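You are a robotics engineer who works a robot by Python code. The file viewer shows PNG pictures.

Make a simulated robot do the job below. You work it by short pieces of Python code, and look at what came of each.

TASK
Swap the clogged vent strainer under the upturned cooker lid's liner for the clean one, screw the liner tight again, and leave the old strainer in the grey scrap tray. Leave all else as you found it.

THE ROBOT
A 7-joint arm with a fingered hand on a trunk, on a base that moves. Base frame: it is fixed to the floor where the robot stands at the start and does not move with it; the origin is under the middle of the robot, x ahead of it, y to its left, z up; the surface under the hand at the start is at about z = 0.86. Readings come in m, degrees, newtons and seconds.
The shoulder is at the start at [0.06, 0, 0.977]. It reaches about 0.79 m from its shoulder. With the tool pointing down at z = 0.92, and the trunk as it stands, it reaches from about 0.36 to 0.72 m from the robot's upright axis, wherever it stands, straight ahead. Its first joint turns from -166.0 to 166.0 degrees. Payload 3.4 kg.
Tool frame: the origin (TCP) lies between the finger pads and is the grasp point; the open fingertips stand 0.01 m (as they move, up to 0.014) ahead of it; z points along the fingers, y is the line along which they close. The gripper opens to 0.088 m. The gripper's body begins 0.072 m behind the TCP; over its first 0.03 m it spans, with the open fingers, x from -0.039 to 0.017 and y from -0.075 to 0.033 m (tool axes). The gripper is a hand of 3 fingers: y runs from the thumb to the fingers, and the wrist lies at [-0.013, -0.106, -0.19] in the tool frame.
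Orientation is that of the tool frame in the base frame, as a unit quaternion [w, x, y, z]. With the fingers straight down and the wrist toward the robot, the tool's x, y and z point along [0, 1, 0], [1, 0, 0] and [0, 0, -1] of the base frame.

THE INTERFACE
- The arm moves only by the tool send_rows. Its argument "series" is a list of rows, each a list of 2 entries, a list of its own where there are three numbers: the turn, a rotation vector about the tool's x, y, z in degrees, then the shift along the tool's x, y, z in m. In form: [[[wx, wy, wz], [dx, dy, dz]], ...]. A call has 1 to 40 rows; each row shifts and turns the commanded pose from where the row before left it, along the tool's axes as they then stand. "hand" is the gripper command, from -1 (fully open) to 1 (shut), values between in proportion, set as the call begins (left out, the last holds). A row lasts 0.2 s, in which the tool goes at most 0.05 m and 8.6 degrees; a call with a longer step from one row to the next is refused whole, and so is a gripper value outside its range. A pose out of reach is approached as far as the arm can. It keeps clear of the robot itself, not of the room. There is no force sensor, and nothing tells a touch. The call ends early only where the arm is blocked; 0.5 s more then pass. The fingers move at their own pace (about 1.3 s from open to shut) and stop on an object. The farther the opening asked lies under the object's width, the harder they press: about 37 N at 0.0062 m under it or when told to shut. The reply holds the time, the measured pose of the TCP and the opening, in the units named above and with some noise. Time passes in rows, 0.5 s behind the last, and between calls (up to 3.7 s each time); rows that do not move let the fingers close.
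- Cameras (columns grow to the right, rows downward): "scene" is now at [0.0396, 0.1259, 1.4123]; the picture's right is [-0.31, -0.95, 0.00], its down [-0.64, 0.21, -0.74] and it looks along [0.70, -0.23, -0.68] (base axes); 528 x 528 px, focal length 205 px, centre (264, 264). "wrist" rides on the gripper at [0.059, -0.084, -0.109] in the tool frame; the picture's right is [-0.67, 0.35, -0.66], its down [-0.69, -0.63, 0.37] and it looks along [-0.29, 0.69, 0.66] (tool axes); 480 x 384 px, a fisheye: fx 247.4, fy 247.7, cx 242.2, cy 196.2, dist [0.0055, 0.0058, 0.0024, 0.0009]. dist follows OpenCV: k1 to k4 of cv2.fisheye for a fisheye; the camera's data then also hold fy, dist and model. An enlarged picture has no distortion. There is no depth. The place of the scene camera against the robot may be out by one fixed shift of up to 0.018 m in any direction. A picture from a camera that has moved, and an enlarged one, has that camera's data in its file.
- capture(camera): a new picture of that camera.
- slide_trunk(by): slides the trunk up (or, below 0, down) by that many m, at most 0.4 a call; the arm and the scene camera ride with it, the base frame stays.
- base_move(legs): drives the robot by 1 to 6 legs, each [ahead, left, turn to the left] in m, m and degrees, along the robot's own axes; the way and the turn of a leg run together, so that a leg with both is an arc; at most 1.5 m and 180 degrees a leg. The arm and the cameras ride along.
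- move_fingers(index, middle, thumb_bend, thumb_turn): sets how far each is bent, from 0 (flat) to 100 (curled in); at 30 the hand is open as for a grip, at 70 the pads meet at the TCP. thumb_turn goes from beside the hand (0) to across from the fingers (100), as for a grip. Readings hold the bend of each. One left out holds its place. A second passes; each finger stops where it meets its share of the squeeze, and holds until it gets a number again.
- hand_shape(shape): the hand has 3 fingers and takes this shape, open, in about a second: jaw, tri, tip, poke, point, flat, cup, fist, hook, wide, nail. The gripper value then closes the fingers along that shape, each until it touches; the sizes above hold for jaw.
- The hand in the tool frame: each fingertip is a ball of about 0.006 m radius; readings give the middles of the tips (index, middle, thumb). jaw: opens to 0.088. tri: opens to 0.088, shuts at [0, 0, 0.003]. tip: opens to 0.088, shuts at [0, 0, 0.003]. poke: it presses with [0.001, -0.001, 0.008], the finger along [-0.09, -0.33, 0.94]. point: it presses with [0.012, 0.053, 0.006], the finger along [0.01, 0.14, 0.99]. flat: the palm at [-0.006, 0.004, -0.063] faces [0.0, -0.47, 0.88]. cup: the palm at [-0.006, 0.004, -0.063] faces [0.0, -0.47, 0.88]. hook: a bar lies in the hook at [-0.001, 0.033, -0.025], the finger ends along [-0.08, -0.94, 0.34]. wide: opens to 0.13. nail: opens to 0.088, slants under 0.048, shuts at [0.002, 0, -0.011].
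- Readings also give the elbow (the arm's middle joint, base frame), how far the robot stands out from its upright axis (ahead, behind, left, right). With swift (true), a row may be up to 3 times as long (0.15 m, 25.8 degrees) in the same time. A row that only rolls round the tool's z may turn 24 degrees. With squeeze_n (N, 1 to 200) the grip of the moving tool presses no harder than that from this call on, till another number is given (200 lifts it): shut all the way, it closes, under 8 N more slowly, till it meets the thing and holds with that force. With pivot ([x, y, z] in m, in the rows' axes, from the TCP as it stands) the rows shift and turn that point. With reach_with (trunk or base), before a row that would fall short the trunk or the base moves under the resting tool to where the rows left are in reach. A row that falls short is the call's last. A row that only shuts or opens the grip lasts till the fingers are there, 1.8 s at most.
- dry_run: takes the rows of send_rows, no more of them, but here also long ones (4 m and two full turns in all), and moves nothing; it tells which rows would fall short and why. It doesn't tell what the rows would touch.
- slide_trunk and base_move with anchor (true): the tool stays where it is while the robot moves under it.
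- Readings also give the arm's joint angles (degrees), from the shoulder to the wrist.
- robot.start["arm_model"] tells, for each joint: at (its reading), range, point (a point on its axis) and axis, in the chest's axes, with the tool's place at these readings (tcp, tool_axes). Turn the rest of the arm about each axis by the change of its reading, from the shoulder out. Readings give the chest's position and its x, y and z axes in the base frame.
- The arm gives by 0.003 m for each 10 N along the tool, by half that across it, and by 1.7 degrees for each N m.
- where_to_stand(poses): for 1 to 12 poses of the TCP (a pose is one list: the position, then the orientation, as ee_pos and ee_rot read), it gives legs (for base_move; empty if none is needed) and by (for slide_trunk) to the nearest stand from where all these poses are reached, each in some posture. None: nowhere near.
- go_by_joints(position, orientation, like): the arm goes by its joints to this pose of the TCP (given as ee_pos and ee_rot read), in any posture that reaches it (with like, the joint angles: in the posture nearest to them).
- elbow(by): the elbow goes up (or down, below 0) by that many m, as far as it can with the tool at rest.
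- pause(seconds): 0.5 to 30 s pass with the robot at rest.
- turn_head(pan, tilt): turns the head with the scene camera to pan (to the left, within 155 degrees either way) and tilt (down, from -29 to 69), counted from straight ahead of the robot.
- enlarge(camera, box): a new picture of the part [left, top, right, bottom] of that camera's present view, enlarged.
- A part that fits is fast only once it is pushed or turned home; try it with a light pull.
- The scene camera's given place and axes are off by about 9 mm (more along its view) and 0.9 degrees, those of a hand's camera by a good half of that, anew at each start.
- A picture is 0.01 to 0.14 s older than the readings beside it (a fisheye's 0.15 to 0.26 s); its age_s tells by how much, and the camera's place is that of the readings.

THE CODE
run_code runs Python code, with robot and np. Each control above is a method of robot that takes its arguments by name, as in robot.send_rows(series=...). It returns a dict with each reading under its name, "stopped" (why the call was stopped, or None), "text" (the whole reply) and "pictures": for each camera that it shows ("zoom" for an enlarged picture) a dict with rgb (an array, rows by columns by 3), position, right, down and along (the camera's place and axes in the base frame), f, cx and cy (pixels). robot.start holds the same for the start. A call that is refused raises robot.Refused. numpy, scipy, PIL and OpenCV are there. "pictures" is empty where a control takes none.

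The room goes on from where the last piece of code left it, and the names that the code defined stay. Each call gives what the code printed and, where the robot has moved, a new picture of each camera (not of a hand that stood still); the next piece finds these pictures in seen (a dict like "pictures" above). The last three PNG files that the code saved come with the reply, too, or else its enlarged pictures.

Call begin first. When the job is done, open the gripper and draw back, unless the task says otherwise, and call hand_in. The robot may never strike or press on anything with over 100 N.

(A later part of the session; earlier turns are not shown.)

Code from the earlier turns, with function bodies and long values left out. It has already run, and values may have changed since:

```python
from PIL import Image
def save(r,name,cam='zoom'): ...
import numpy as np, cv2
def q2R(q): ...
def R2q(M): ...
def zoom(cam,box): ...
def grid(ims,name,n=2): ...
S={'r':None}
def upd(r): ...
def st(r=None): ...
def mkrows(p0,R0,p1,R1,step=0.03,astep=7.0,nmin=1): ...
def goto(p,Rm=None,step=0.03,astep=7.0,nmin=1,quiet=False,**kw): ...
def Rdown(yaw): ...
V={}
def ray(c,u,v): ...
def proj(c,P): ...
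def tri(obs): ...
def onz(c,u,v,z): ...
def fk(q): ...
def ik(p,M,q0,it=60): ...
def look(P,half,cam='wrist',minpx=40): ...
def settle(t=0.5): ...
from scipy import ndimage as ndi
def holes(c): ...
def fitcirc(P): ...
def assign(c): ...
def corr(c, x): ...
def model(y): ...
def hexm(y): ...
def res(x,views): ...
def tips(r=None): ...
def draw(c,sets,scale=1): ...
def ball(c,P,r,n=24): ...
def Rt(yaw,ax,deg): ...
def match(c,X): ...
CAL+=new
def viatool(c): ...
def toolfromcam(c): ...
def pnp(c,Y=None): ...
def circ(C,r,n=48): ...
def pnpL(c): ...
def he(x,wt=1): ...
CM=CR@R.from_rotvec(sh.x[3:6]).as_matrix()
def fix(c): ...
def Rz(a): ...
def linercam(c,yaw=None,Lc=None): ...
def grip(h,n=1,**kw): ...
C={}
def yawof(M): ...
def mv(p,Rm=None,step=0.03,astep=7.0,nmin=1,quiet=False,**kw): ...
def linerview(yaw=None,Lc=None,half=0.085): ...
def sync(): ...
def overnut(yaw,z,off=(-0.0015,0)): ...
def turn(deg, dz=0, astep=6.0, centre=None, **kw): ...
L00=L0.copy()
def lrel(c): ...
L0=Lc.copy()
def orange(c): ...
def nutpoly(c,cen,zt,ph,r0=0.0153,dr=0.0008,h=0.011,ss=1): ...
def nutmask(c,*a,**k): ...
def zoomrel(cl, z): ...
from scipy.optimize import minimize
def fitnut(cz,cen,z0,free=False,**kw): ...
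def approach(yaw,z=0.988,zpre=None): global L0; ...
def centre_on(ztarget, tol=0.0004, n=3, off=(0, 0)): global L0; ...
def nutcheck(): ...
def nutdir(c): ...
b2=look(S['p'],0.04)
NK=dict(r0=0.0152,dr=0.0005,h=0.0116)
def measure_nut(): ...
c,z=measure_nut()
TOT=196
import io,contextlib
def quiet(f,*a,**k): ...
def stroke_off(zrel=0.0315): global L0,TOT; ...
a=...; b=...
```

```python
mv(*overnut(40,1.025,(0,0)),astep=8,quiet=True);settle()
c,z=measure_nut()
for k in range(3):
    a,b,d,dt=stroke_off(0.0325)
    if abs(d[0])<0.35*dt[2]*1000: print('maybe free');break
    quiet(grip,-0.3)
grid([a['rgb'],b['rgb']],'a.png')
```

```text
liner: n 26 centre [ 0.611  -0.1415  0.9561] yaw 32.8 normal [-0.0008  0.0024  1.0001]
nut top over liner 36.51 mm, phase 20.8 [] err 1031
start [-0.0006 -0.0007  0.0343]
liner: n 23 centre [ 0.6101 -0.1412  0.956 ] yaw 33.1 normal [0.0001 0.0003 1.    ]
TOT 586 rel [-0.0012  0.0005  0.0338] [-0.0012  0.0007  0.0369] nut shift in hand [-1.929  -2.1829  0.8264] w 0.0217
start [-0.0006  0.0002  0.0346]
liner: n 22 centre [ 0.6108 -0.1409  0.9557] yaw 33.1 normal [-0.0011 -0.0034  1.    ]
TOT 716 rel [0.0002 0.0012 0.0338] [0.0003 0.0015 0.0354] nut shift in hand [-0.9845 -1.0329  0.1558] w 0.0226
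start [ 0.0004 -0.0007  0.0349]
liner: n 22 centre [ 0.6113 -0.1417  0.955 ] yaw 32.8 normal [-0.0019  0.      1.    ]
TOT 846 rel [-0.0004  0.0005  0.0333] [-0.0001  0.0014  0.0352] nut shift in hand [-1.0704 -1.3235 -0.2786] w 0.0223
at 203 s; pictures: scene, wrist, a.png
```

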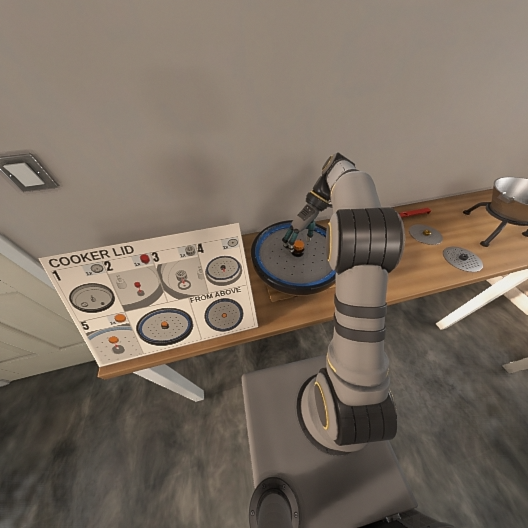

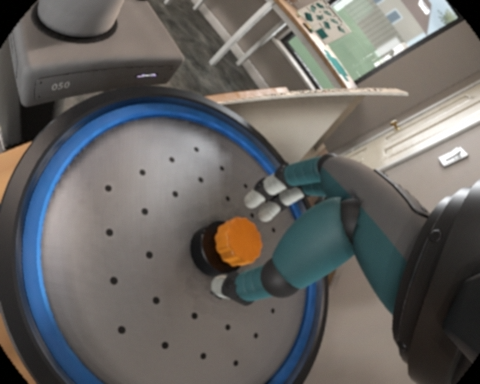

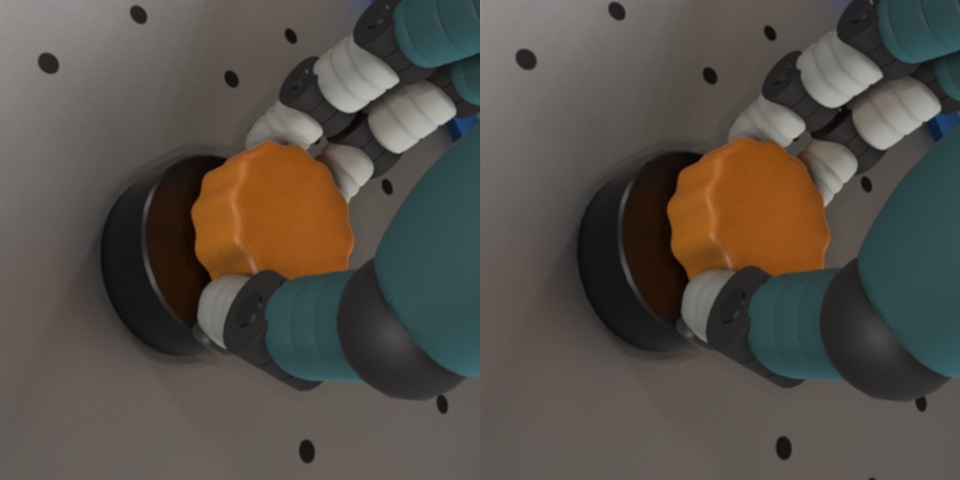

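```python
mv(*overnut(40,1.025,(0,0)),astep=8,quiet=True);settle()
c,z=measure_nut()
for k in range(3):
    a,b,d,dt=stroke_off(0.0335)
    if abs(d[0])<0.35*dt[2]*1000: print('maybe free');break
    quiet(grip,-0.3)
grid([a['rgb'],b['rgb']],'a.png')
```

```text
liner: n 26 centre [ 0.6113 -0.1417  0.956 ] yaw 32.3 normal [-0.0003  0.0012  1.0001]
nut top over liner 37.84 mm, phase 13.7 [] err 1287
start [ 0.     -0.0002  0.0355]
liner: n 22 centre [ 0.6116 -0.1413  0.9563] yaw 32.7 normal [-0.      0.0007  1.0001]
TOT 976 rel [-0.0003  0.0006  0.0336] [-0.0003  0.0009  0.0359] nut shift in hand [-1.3449 -1.4856  0.5265] w 0.0236
start [ 0.0005 -0.0011  0.0341]
liner: n 23 centre [ 0.6106 -0.1418  0.9552] yaw 32.8 normal [0.0018 0.0016 1.    ]
TOT 1106 rel [-0.0003  0.0005  0.0335] [-0.0002  0.0012  0.0353] nut shift in hand [-0.9105 -1.165  -0.0027] w 0.0228
start [ 0.     -0.0005  0.036 ]
liner: n 22 centre [ 0.6121 -0.141   0.9561] yaw 32.9 normal [-0.0009  0.0021  1.0001]
TOT 1236 rel [-0.0002  0.0007  0.0347] [-0.0003  0.0008  0.0363] nut shift in hand [-0.9116 -0.9643  0.3102] w 0.0221
at 248 s; pictures: scene, wrist, a.png
```

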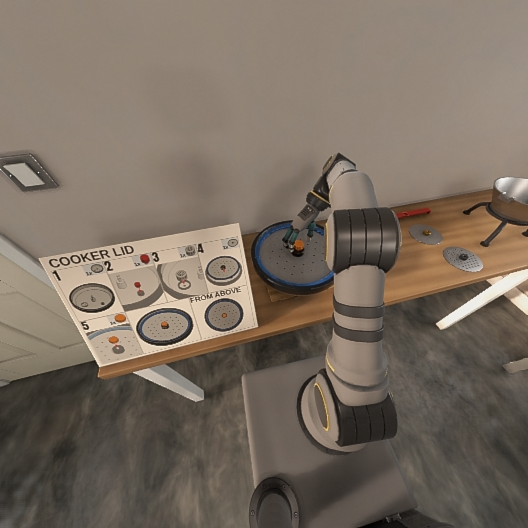

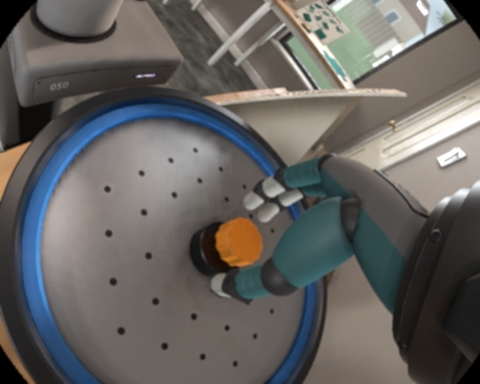

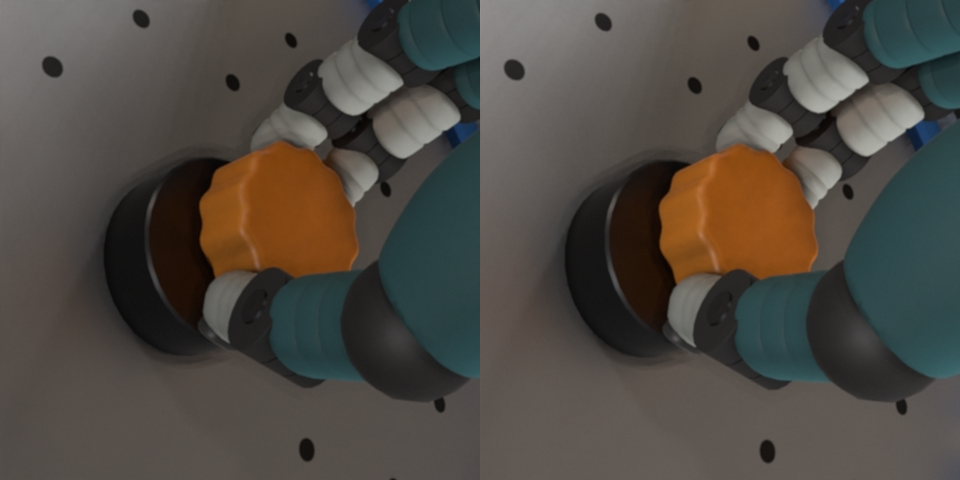

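```python
mv(*overnut(40,1.025,(0,0)),astep=8,quiet=True);settle()
c,z=measure_nut()
for k in range(3):
    a,b,d,dt=stroke_off(0.035)
    if abs(d[0])<0.35*dt[2]*1000: print('maybe free');break
    quiet(grip,-0.3)
grid([z['rgb'],a['rgb'],b['rgb']],'a.png',3)
```

```text
liner: n 26 centre [ 0.6113 -0.1419  0.9557] yaw 32.5 normal [ 0.0004 -0.0005  1.    ]
nut top over liner 39.14 mm, phase 7.1 [] err 1204
start [ 0.0006 -0.0003  0.0365]
liner: n 22 centre [ 0.6112 -0.1407  0.9561] yaw 33.0 normal [-0.0002  0.0015  1.    ]
TOT 1366 rel [0.0007 0.0012 0.0351] [0.0005 0.0015 0.0366] nut shift in hand [-0.6747 -0.8159  0.2717] w 0.0219
start [ 0.0001 -0.      0.0354]
liner: n 22 centre [ 0.611  -0.1412  0.9557] yaw 33.1 normal [ 0.0004 -0.001   1.    ]
TOT 1496 rel [-0.0001  0.0009  0.0346] [-0.0007  0.0012  0.0399] nut shift in hand [0.0681 0.3473 0.2251] w 0.0221
maybe free
at 276 s; pictures: scene, wrist, a.png
```

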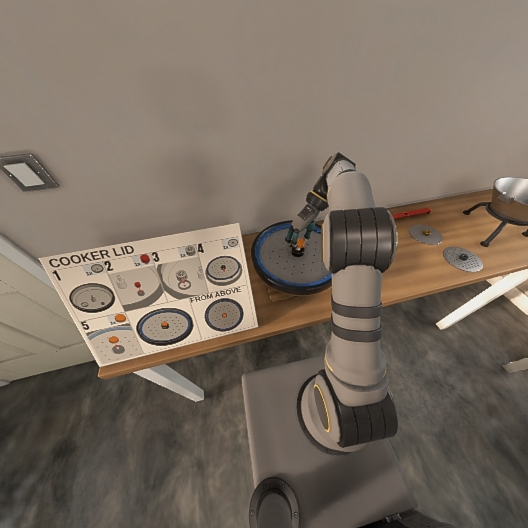

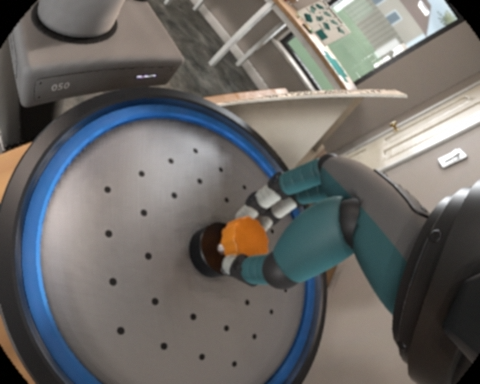

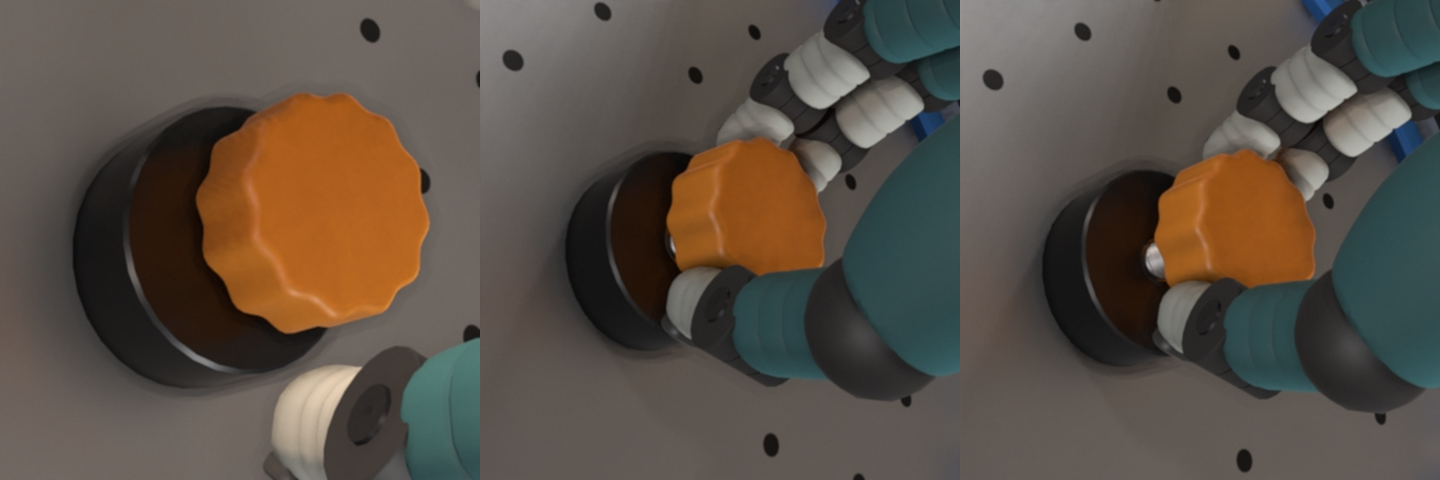

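```python
mv(C['p']+[0,0,0.03],step=0.005)
c=linerview();L0=c['Lp'];a=look(S['p'],0.03);b=look(S['p']-[0,0,0.02],0.05,'scene',minpx=22)
V['hub1']=zoomrel(linercam(c,yaw=c['Lyaw'],Lc=c['Lp']),look(L0+[0,0,0.02],0.03));V['hub1L']=L0.copy()
grid([a['rgb'],b['rgb'],V['hub1']['rgb']],'a.png',3)
```

```text
pos [ 0.612  -0.1414  1.0254] z [-0.003  0.004 -1.   ] yaw_y 109.7 w 0.0227 bend [60.0, 60.0, 58.0, 100.0] J [3.4, 31.2, -20.7, 69.8, 38.1, 106.1, -131.1] stop None
liner: n 24 centre [ 0.6106 -0.1404  0.956 ] yaw 32.5 normal [-0.0009  0.0006  1.    ]
at 278 s; pictures: scene, wrist, a.png
```

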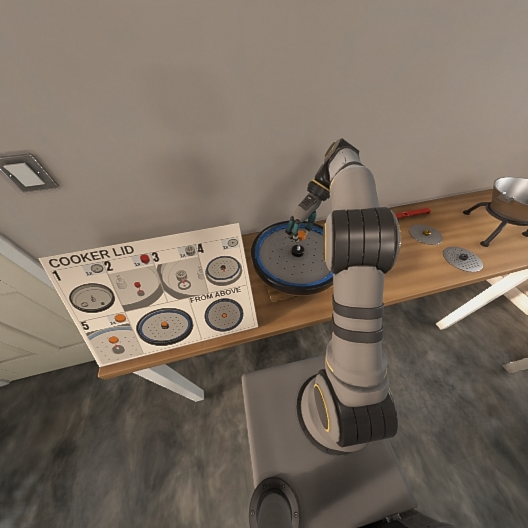

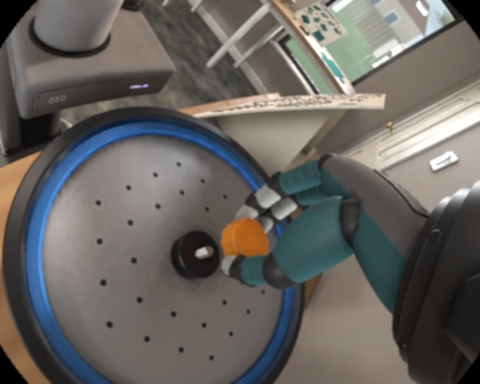

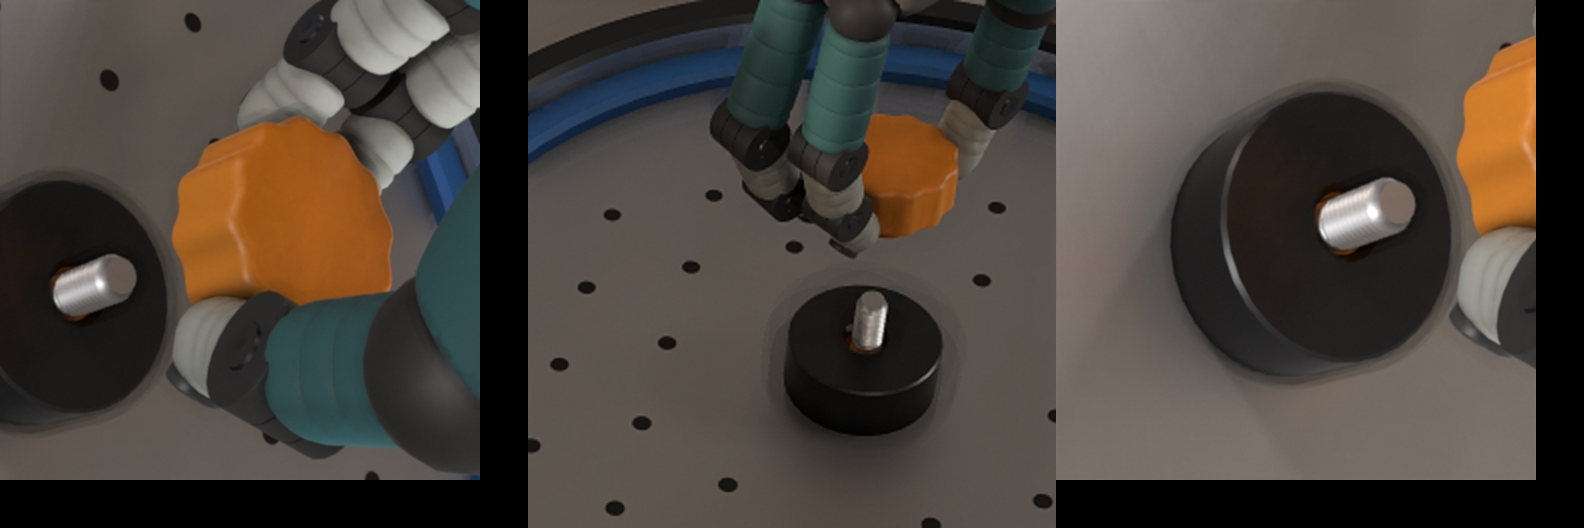

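```python
def shot(P=None,half=None):
    if P is None:
        c=robot.capture(camera='wrist')['pictures']['wrist'];c['tp']=S['p'].copy();c['tR']=S['R'].copy()
    else: c=look(P,half)
    return fix(c)
mv(C['p']+[0,0,0.05],step=0.015,quiet=True)
mv([0.55,-0.33,1.08],Rdown(-10),step=0.02,astep=6);settle()
V['t1']=shot();V['t1s']=shot([0.72,-0.35,0.87],0.03)
mv([0.56,-0.45,1.05],Rdown(-10),step=0.02,astep=6);settle()
V['t2']=shot();V['t2s']=shot([0.72,-0.35,0.87],0.03)
upd(robot.turn_head(pan=-35,tilt=50))
grid([cv2.resize(V['t1']['rgb'],None,fx=1.5,fy=1.5),cv2.resize(V['t2']['rgb'],None,fx=1.5,fy=1.5),V['t1s']['rgb'],V['t2s']['rgb']],'a.png')
```

```text
pos [ 0.5507 -0.3304  1.0705] z [-0.004  0.002 -1.   ] yaw_y -10.2 w 0.0228 bend [60.0, 60.0, 58.0, 100.0] J [6.8, -5.2, -34.8, 105.7, 21.0, 48.5, -41.9] stop None
pos [ 0.5609 -0.4515  1.0397] z [-0.004  0.002 -1.   ] yaw_y -10.3 w 0.0228 bend [60.0, 60.0, 58.0, 100.0] J [23.9, 21.8, -39.4, 84.5, 47.9, 59.7, -66.3] stop None
at 289 s; pictures: scene, wrist, a.png
```

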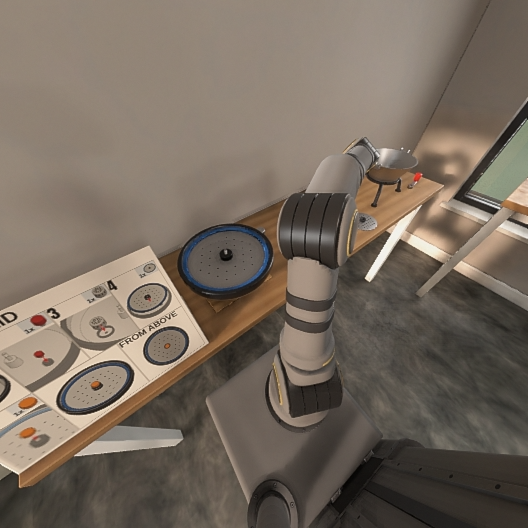

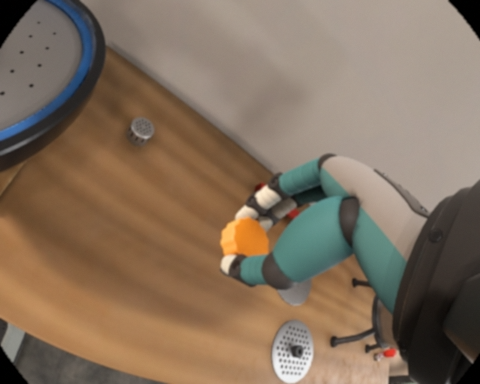

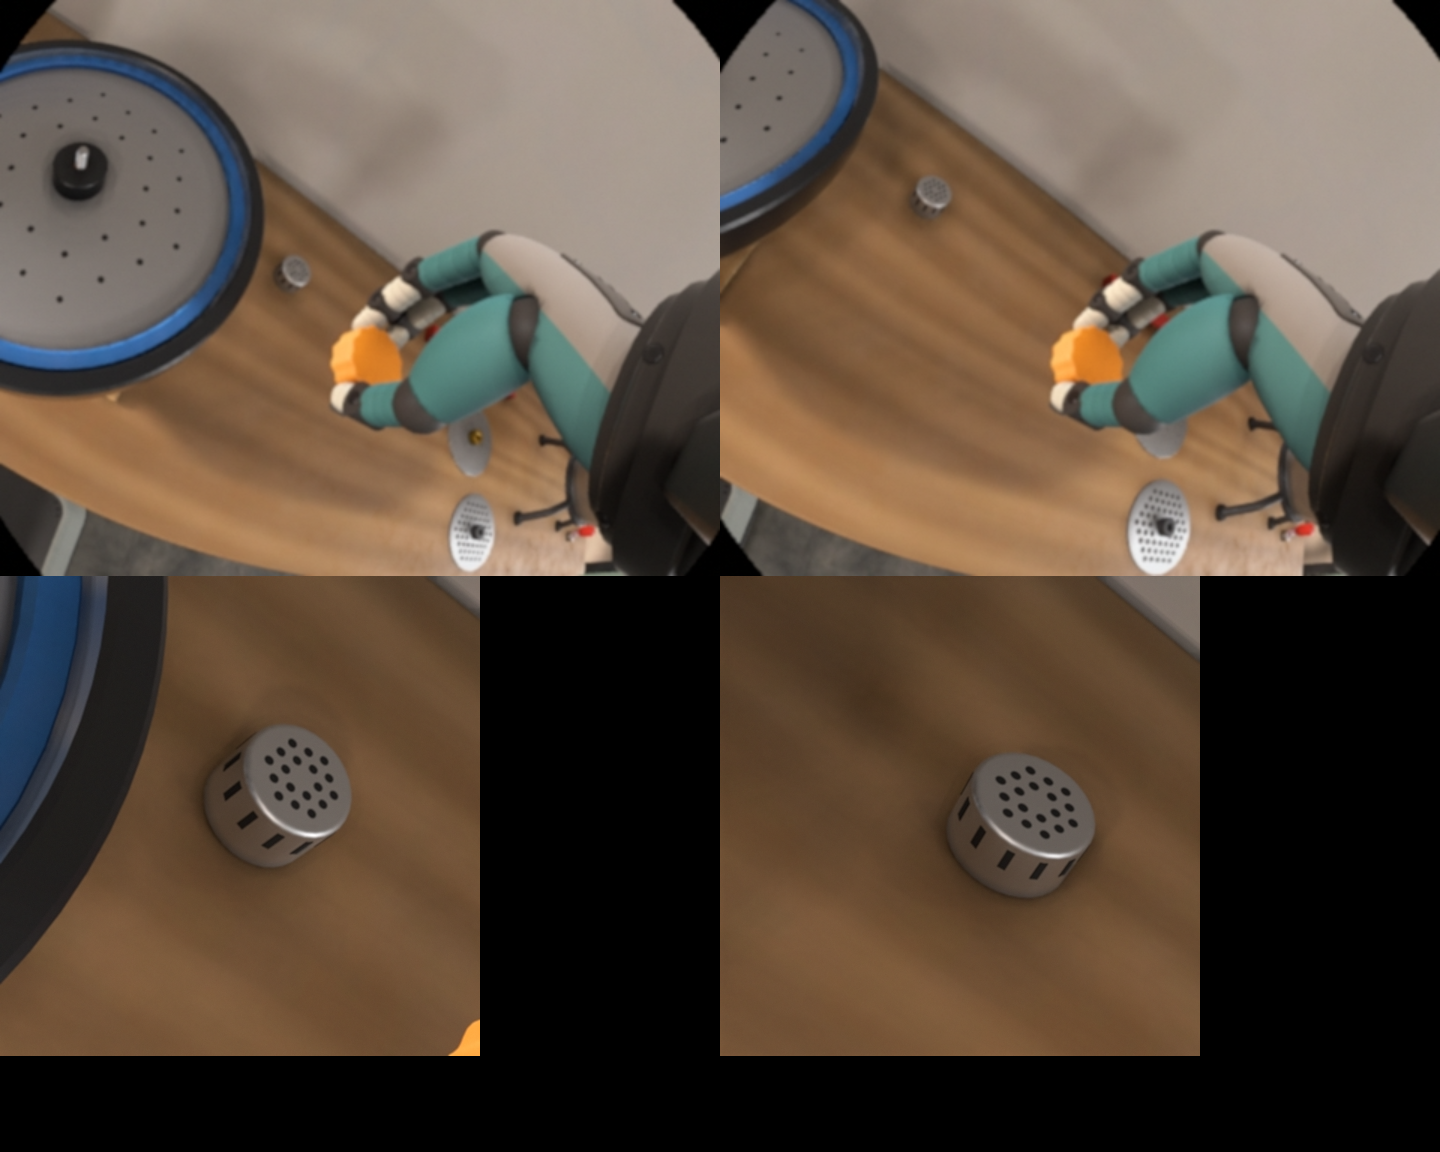

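```python
def resync():
    c=shot();C['p']=c['toolp'].copy();C['R']=c['toolR'].copy();return c
resync()
print('strainer top',tri([(V['t1s'],299,203),(V['t2s'],316,226)]))
ST=tri([(V['t1s'],299,203),(V['t2s'],316,226)])[0]
print('disc',tri([(V['t1'],477/1.5,531/1.5),(V['t2'],(1165-720)/1.5,526/1.5)]))
print('foot',tri([(V['t1'],518/1.5,519/1.5),(V['t2'],(1221-720)/1.5,513/1.5)]))
def topdown(c,z,xr=(0.35,0.9),yr=(-0.9,0.05),s=1000):
    xs=np.arange(xr[1],xr[0],-1/s);ys=np.arange(yr[1],yr[0],-1/s);Y,Xx=np.meshgrid(ys,xs)
    uv=proj(c,np.c_[Xx.ravel(),Y.ravel(),np.full(Xx.size,z)]).reshape(*Xx.shape,2).astype(np.float32)-0.5
    im=cv2.remap(c['rgb'],uv[...,0],uv[...,1],cv2.INTER_LINEAR)
    for x in np.arange(np.ceil(xr[0]*10)/10,xr[1],0.1): v=int((xr[1]-x)*s);cv2.line(im,(0,v),(im.shape[1],v),(255,255,255),1);cv2.putText(im,'%.1f'%x,(2,v-2),0,0.4,(255,255,0))
    for y in np.arange(np.ceil(yr[0]*10)/10,yr[1],0.1): u=int((yr[1]-y)*s);cv2.line(im,(u,0),(u,im.shape[0]),(255,255,255),1);cv2.putText(im,'%.1f'%y,(u+2,12),0,0.4,(255,255,0))
    return im
grid([topdown(V['t2'],0.86)],'a.png',1)
ims=[draw(c,[(proj(c,circ(ST,0.015)),'red'),(proj(c,circ(ST-[0,0,0.02],0.015)),'lime')],2) for c in (V['t1s'],V['t2s'])]
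grid([i[200:700,300:800] for i in ims],'b.png')
```

```text
strainer top (array([ 0.7262, -0.3441,  0.8833]), [0.0002, 0.0002])
disc (array([ 0.5338, -0.7428,  0.8716]), [0.0001, 0.0001])
foot (array([ 0.5729, -0.8778,  0.8692]), [0.0005, 0.0005])
at 289 s; pictures: a.png, b.png
```

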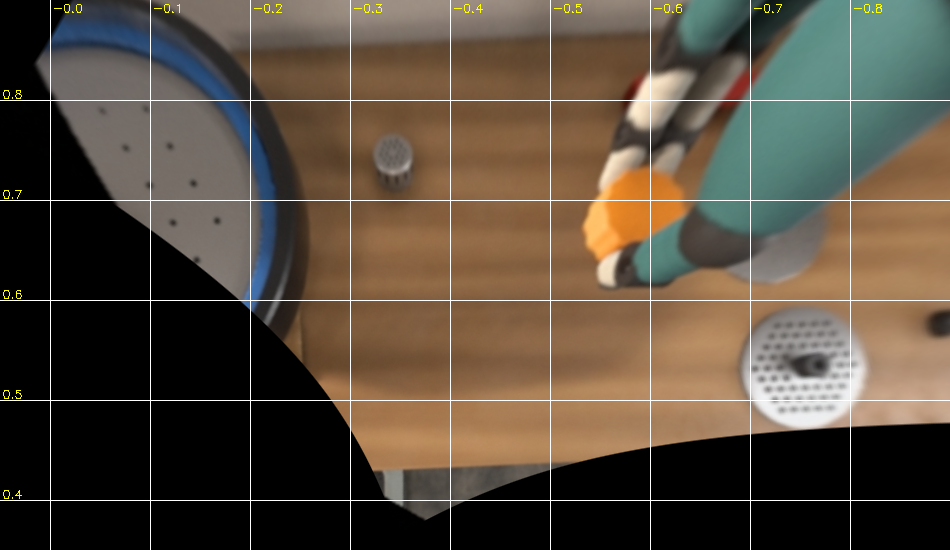

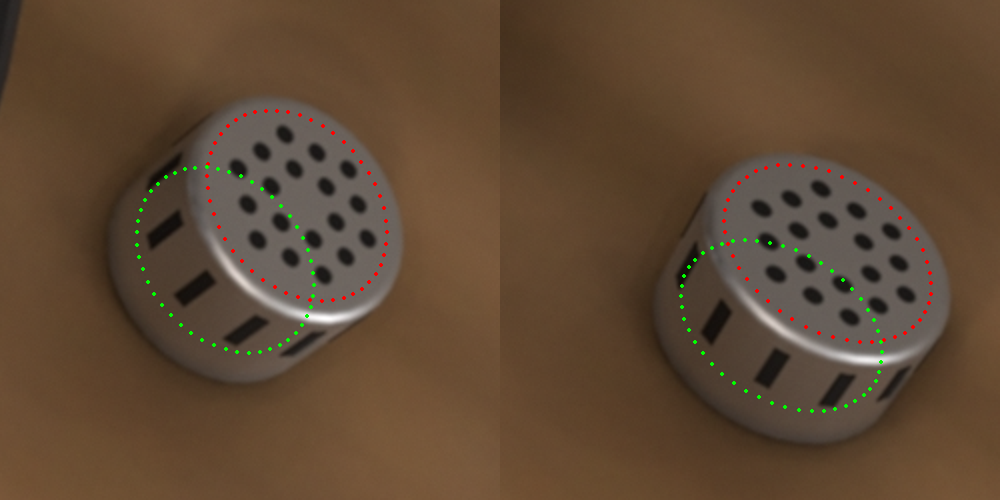

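```python
NP=np.array([0.495,-0.325])
mv([*NP,0.96],Rdown(0),step=0.02);resync()
mv([*NP,0.885],Rdown(0),step=0.012);resync()
ims=[]
for z in [0.878,0.874,0.871]:
    mv([*NP,z],Rdown(0),step=0.002,quiet=True);a=shot(S['p'],0.03);print(a['toolp'],nutdir(a));ims.append(a['rgb'])
ims.append(look(S['p'],0.05,'scene',minpx=22)['rgb'])
grid(ims,'a.png')
```

```text
pos [ 0.4949 -0.3247  0.9604] z [ 0.004 -0.001 -1.   ] yaw_y 0.2 w 0.0237 bend [61.0, 60.0, 58.0, 100.0] J [16.1, -4.5, -35.8, 126.3, 42.0, 41.0, -80.9] stop None
pos [ 0.4942 -0.3263  0.8848] z [-0.003 -0.006 -1.   ] yaw_y 0.2 w 0.0221 bend [61.0, 60.0, 58.0, 100.0] J [18.0, 8.1, -36.0, 131.0, 65.5, 36.9, -105.7] stop None
[ 0.4945 -0.3259  0.8783] [-37.535   17.6179  -0.7194]
[ 0.4955 -0.3254  0.8734] [-40.4419  17.9585  -0.7212]
[ 0.495  -0.3241  0.8725] [-37.4426  18.7002  -2.0543]
at 297 s; pictures: scene, wrist, a.png
```

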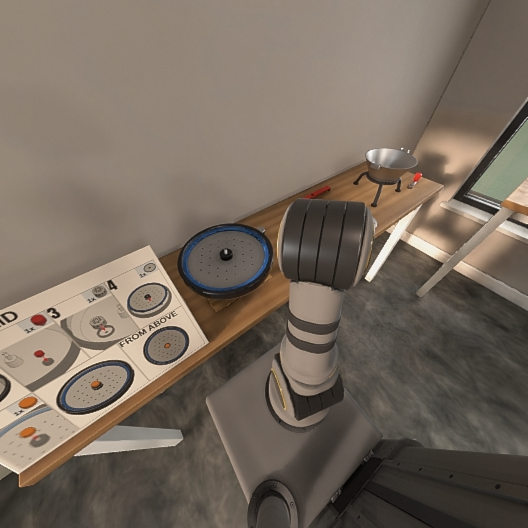

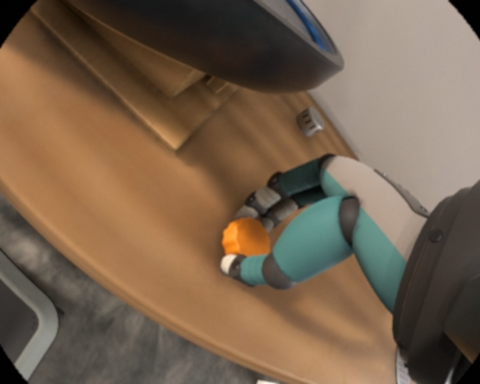

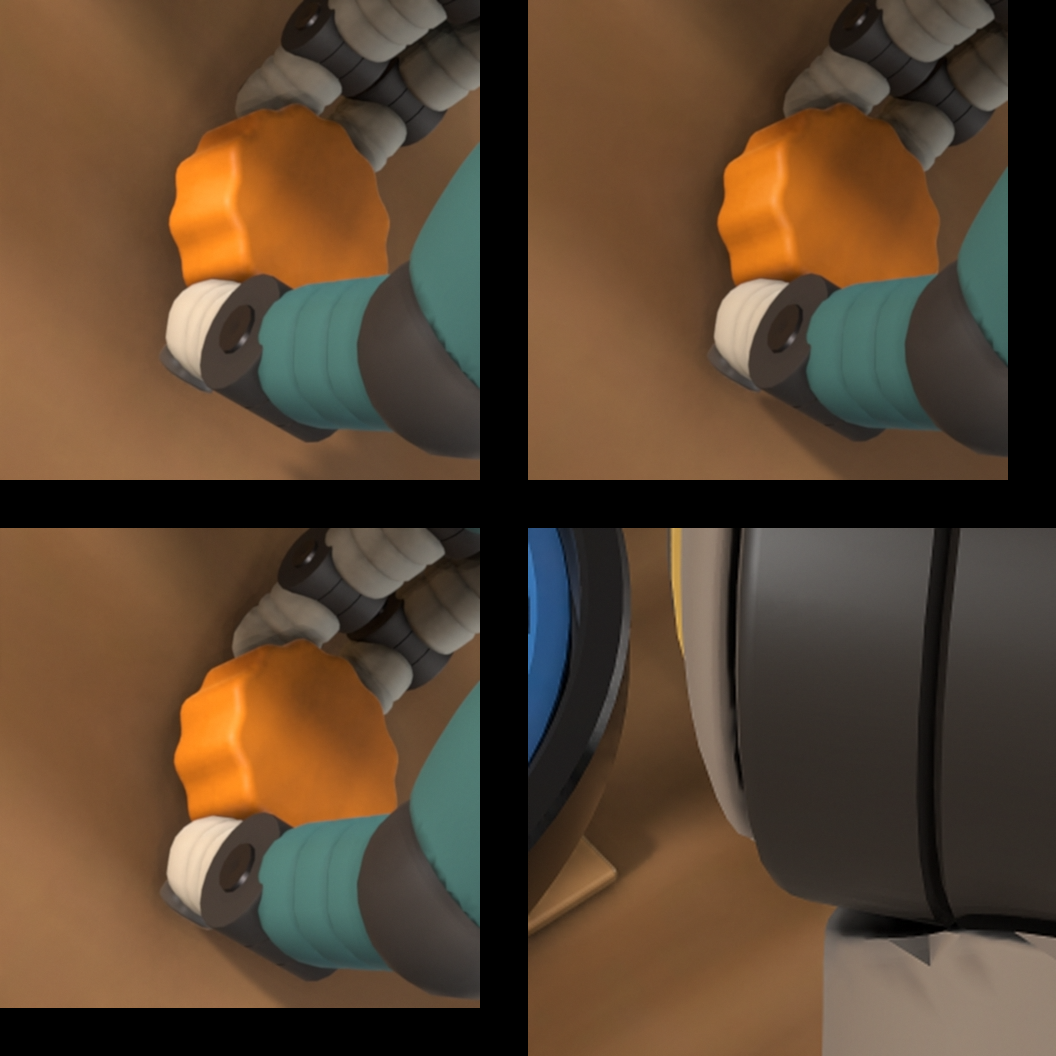

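```python
grip(0.25);grip(-0.1)
resync();mv(C['p']+[0,0,0.04],step=0.01);settle();resync()
V['n1']=shot([*NP,0.87],0.025)
mv([NP[0]+0.05,NP[1]-0.02,0.90],Rdown(0),step=0.015);settle()
V['n2']=shot([*NP,0.87],0.025)
mv([NP[0]-0.05,NP[1]-0.03,0.90],Rdown(10),step=0.015) if False else None
grid([V['n1']['rgb'],V['n2']['rgb']],'a.png')
```

```text
w 0.0323 [55.0, 55.0, 55.0, 100.0] [[0.0083, 0.022, 0.003], [-0.0083, 0.0213, 0.0021], [0.0002, -0.0239, 0.0025]]
w 0.0468 [48.0, 48.0, 50.0, 100.0] [[0.0067, 0.0299, 0.0033], [-0.0079, 0.0303, 0.0029], [0.0003, -0.0318, 0.0036]]
pos [ 0.494  -0.3249  0.9094] z [ 0.004  0.001 -1.   ] yaw_y 0.2 w 0.0471 bend [48.0, 48.0, 49.0, 100.0] J [12.9, 3.7, -40.7, 130.1, 57.8, 37.8, -97.5] stop None
pos [ 0.5462 -0.3451  0.9014] z [ 0.004  0.001 -1.   ] yaw_y 0.2 w 0.047 bend [48.0, 48.0, 49.0, 100.0] J [13.7, 16.0, -37.4, 118.9, 65.3, 40.6, -97.2] stop None
at 303 s; pictures: scene, wrist, a.png
```

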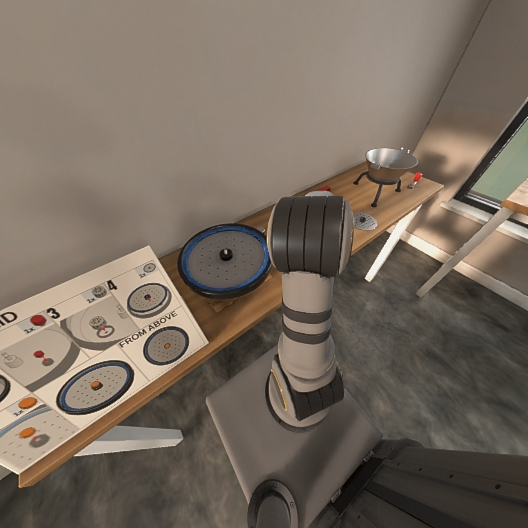

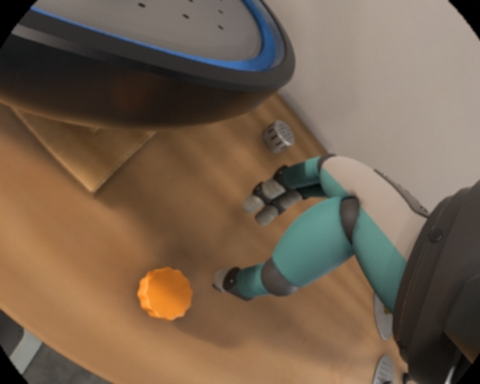

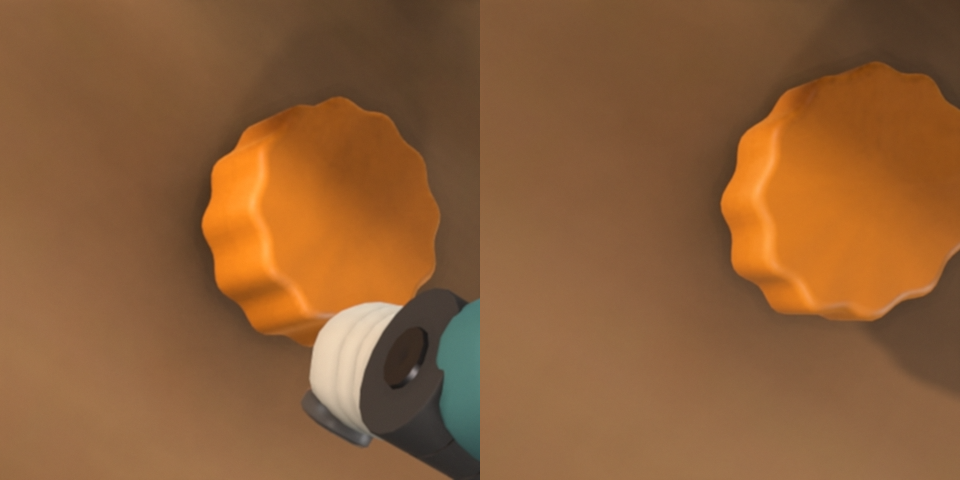

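```python
def orange(c):
    im=c['rgb'].astype(float);r,g,b=im[...,0],im[...,1],im[...,2]
    m=(r>1.35*g)&(r>3.1*b)&(r>75)
    L,n=ndi.label(m);k=np.argmax(np.bincount(L.ravel())[1:])+1
    return ndi.binary_fill_holes(L==k)
def occl(c):
    im=c['rgb'].astype(float);r,g,b=im[...,0],im[...,1],im[...,2]
    return ndi.binary_dilation(r<1.45*b,iterations=3)
def fitnut3(cs,P0):
    ms=[orange(c).astype(float) for c in cs];ws=[~occl(c) for c in cs]
    f=lambda x:sum((np.abs(nutmask(c,x[:2]/1e3,x[2]/1e3,x[3]*5,**NK)-m)*w).sum() for c,m,w in zip(cs,ms,ws))
    best=None
    for ph in (0,2,4):
        x0=np.r_[np.array(P0)*1e3,ph];s=minimize(f,x0,method='Nelder-Mead',options=dict(initial_simplex=np.vstack([x0,x0+np.diag([2,2,2,1])]),xatol=0.05,fatol=3))
        if best is None or s.fun<best.fun: best=s
    print(best.x,best.fun);return best.x[:3]/1e3,best.x[3]*5
NT,ph=fitnut3([V['n1'],V['n2']],[*NP,0.875])
grid([draw(c,[(A,'lime') for A in nutpoly(c,NT,NT[2],ph,**NK)]) for c in (V['n1'],V['n2'])],'a.png')
```

```text
[ 495.1805 -327.1969  878.1379    1.2207] 2381.219607843137
at 303 s; pictures: a.png
```

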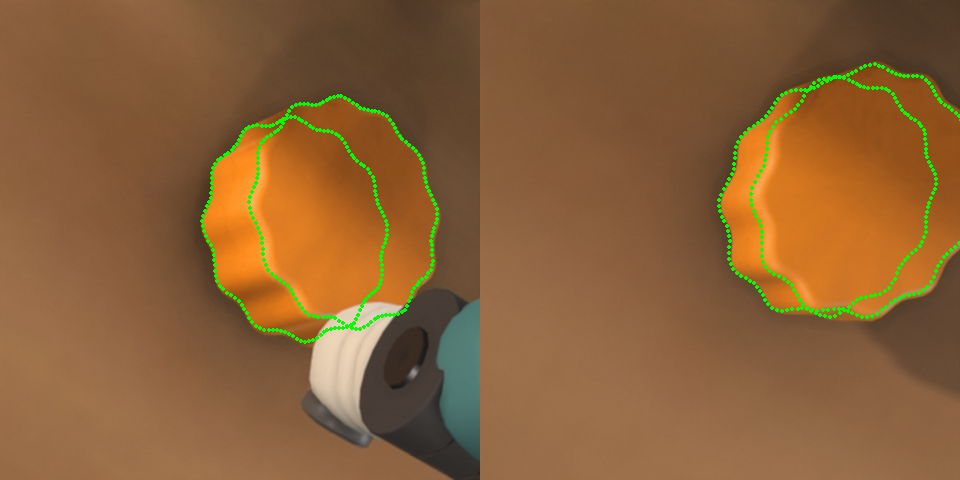

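```python
resync()
mv([0.55,-0.34,1.05],Rdown(0),step=0.03,quiet=True,hand=-0.45)
mv(*overnut(20,1.03,(0,0)),step=0.03,quiet=True);settle();resync()
upd(robot.turn_head(pan=-12,tilt=50))
c=centre_on(0.05,n=2)
V['lid_on']=shot()
V['lid_on_z']=linercam(c,yaw=c['Lyaw'],Lc=c['Lp']);V['lid_on_L']=(c['Lp'].copy(),c['Lyaw'])
c=centre_on(0.02,n=2)
c=centre_on(0.0125,n=2)
grid([look(S['p'],0.05)['rgb'],look(S['p'],0.06,'scene',minpx=22)['rgb']],'a.png')
```

```text
liner: n 27 centre [ 0.6115 -0.1418  0.9561] yaw 32.5 normal [0.0011 0.0012 1.0001]
   rel [-0.0007  0.0005  0.0735] tilt [-0.0009  0.0049]
liner: n 26 centre [ 0.612  -0.141   0.9545] yaw 32.5 normal [0.0002 0.0017 1.0001]
   rel [-0.0009 -0.0004  0.0524] tilt [-0.0007  0.0043]
liner: n 26 centre [ 0.6119 -0.1409  0.9545] yaw 32.5 normal [0.0002 0.0015 1.0001]
   rel [-0.0008 -0.0004  0.0524] tilt [-0.0008  0.0042]
liner: n 24 centre [ 0.6107 -0.1413  0.954 ] yaw 32.5 normal [ 0.0025 -0.0006  1.    ]
   rel [ 0.0006 -0.0002  0.0213] tilt [-0.0011  0.0048]
liner: n 23 centre [ 0.6107 -0.1413  0.954 ] yaw 32.5 normal [ 0.0022 -0.0003  1.    ]
   rel [ 0.0005 -0.0002  0.0213] tilt [-0.0008  0.0047]
liner: n 23 centre [ 0.6103 -0.1415  0.9544] yaw 32.5 normal [0.0013 0.002  1.    ]
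   rel [-0.      0.0005  0.0114] tilt [-0.0014  0.0049]
at 312 s; pictures: scene, wrist, a.png
```

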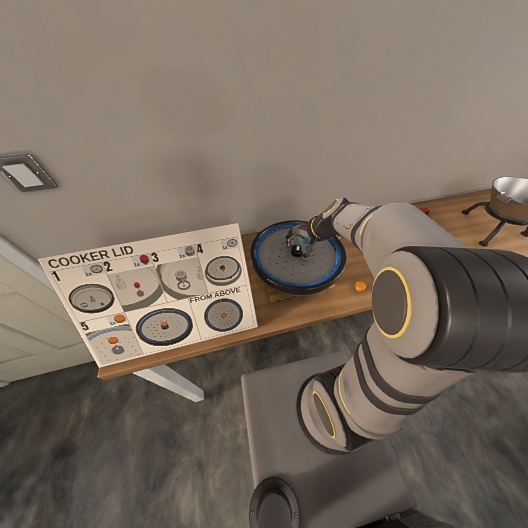

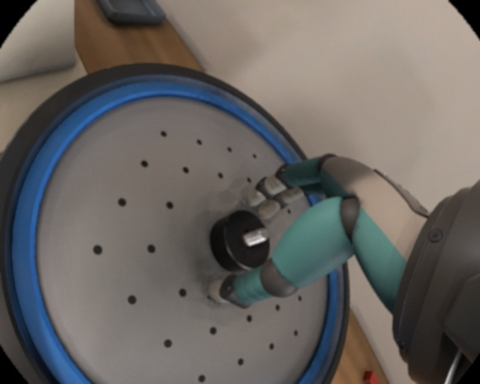

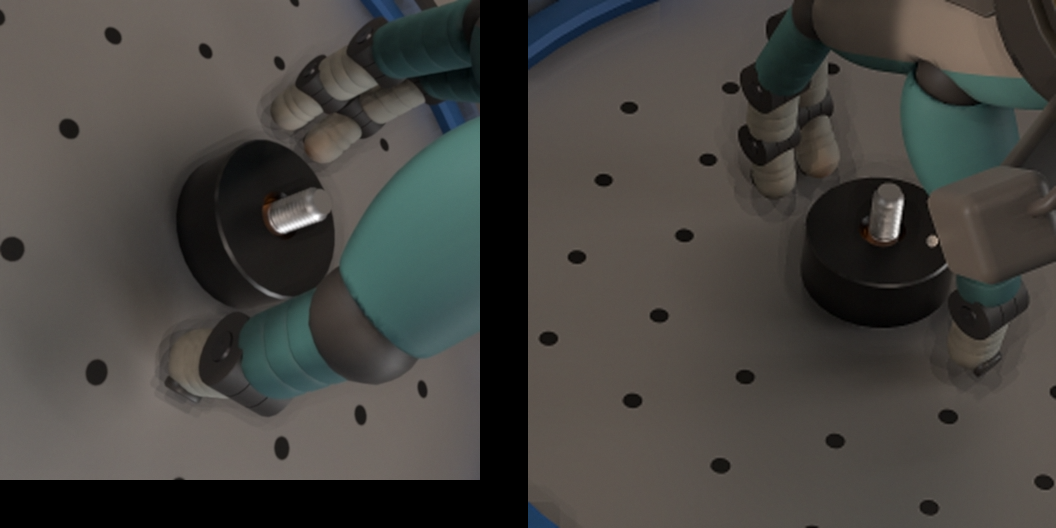

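```python
def inhand():
    # liner pose in the tool frame while it is held near the TCP
    c0=shot();Lc=c0['toolp']+c0['toolR']@HELD['t'];c=linerview(yaw=yawof(c0['toolR'])+HELD['dyaw'],Lc=Lc)
    t=lrel(c);p,M=pnpL(c);nz=(CM@M.T)[:,2];HELD['t']=t;HELD['n']=nz
    print('   in hand',t,'tilt deg',np.degrees(nz[:2]).round(2),'w',S['r']['gripper_width']);return c
HELD={'t':np.array([0,0,0.0114]),'dyaw':32.5-20}
grip(0.36,squeeze_n=25)
c=inhand()
mv(C['p']+[0,0,0.008],step=0.002)
c=inhand()
grid([look(S['p'],0.05)['rgb'],look(S['p']-[0,0,0.02],0.16,'scene',minpx=22)['rgb']],'a.png')
```

```text
w 0.0282 [56.0, 56.0, 55.0, 100.0] [[0.007, 0.0203, 0.0034], [-0.0083, 0.0209, 0.0025], [-0.0009, -0.023, 0.0019]]
liner: n 22 centre [ 0.6111 -0.1424  0.9556] yaw 33.5 normal [0.0004 0.0023 0.9999]
   in hand [-0.0015  0.0007  0.0101] tilt deg [-0.03  0.27] w 0.0282
pos [ 0.6112 -0.142   0.9726] z [ 0.004 -0.001 -1.   ] yaw_y 19.7 w 0.0294 bend [57.0, 56.0, 55.0, 100.0] J [-7.1, -0.5, -23.3, 120.3, 38.2, 34.7, -63.0] stop None
liner: n 22 centre [ 0.6111 -0.143   0.9613] yaw 34.8 normal [ 0.0058 -0.0058  1.    ]
   in hand [-0.0013 -0.0006  0.0111] tilt deg [-0.5  0.4] w 0.0294
at 315 s; pictures: scene, wrist, a.png
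```

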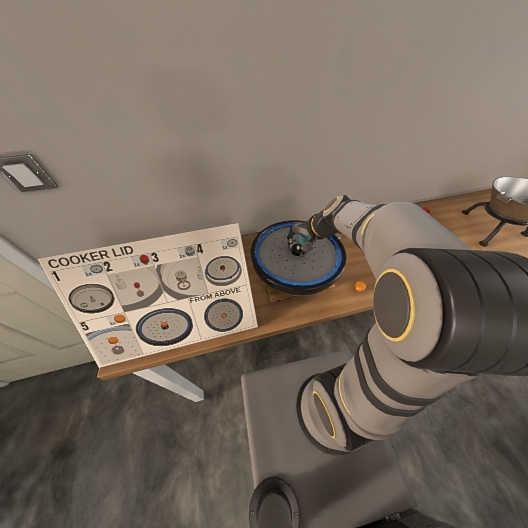

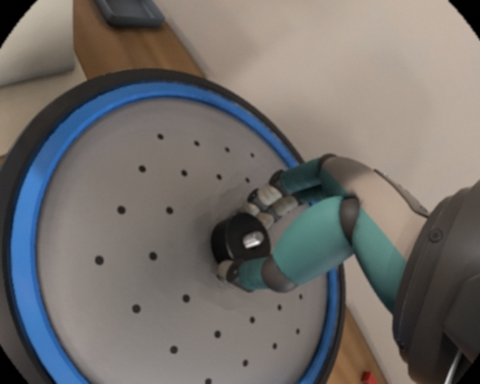

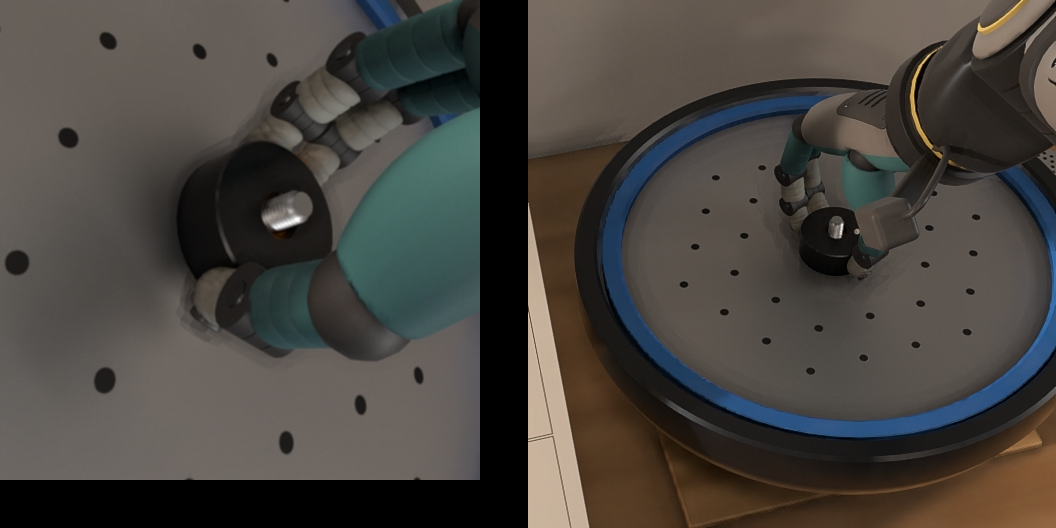

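```python
mv(C['p']+[0,0.0008,0.015],step=0.003)
c=inhand();a=look(S['p'],0.05)
mv(C['p']+[0,0,0.035],step=0.005)
c=inhand()
grid([a['rgb'],look(S['p'],0.05)['rgb'],look(S['p']-[0,0,0.04],0.18,'scene',minpx=22)['rgb']],'a.png',3)
```

```text
pos [ 0.6111 -0.1403  0.9871] z [ 0.004 -0.001 -1.   ] yaw_y 19.7 w 0.0293 bend [57.0, 56.0, 55.0, 100.0] J [-7.1, -1.8, -22.9, 118.7, 34.9, 36.6, -59.3] stop None
liner: n 23 centre [ 0.6108 -0.1415  0.9754] yaw 35.1 normal [ 0.0152 -0.0289  0.9995]
   in hand [-0.0012 -0.0009  0.0115] tilt deg [-1.92  0.44] w 0.0293
pos [ 0.6115 -0.141   1.0231] z [ 0.002 -0.001 -1.   ] yaw_y 19.8 w 0.0296 bend [57.0, 56.0, 55.0, 100.0] J [-6.8, -4.4, -22.0, 114.5, 28.9, 41.8, -52.4] stop None
liner: n 22 centre [ 0.6115 -0.1425  1.011 ] yaw 35.4 normal [ 0.0165 -0.0241  0.9996]
   in hand [-0.0015 -0.0009  0.0115] tilt deg [-1.76  0.61] w 0.0296
at 319 s; pictures: scene, wrist, a.png
```

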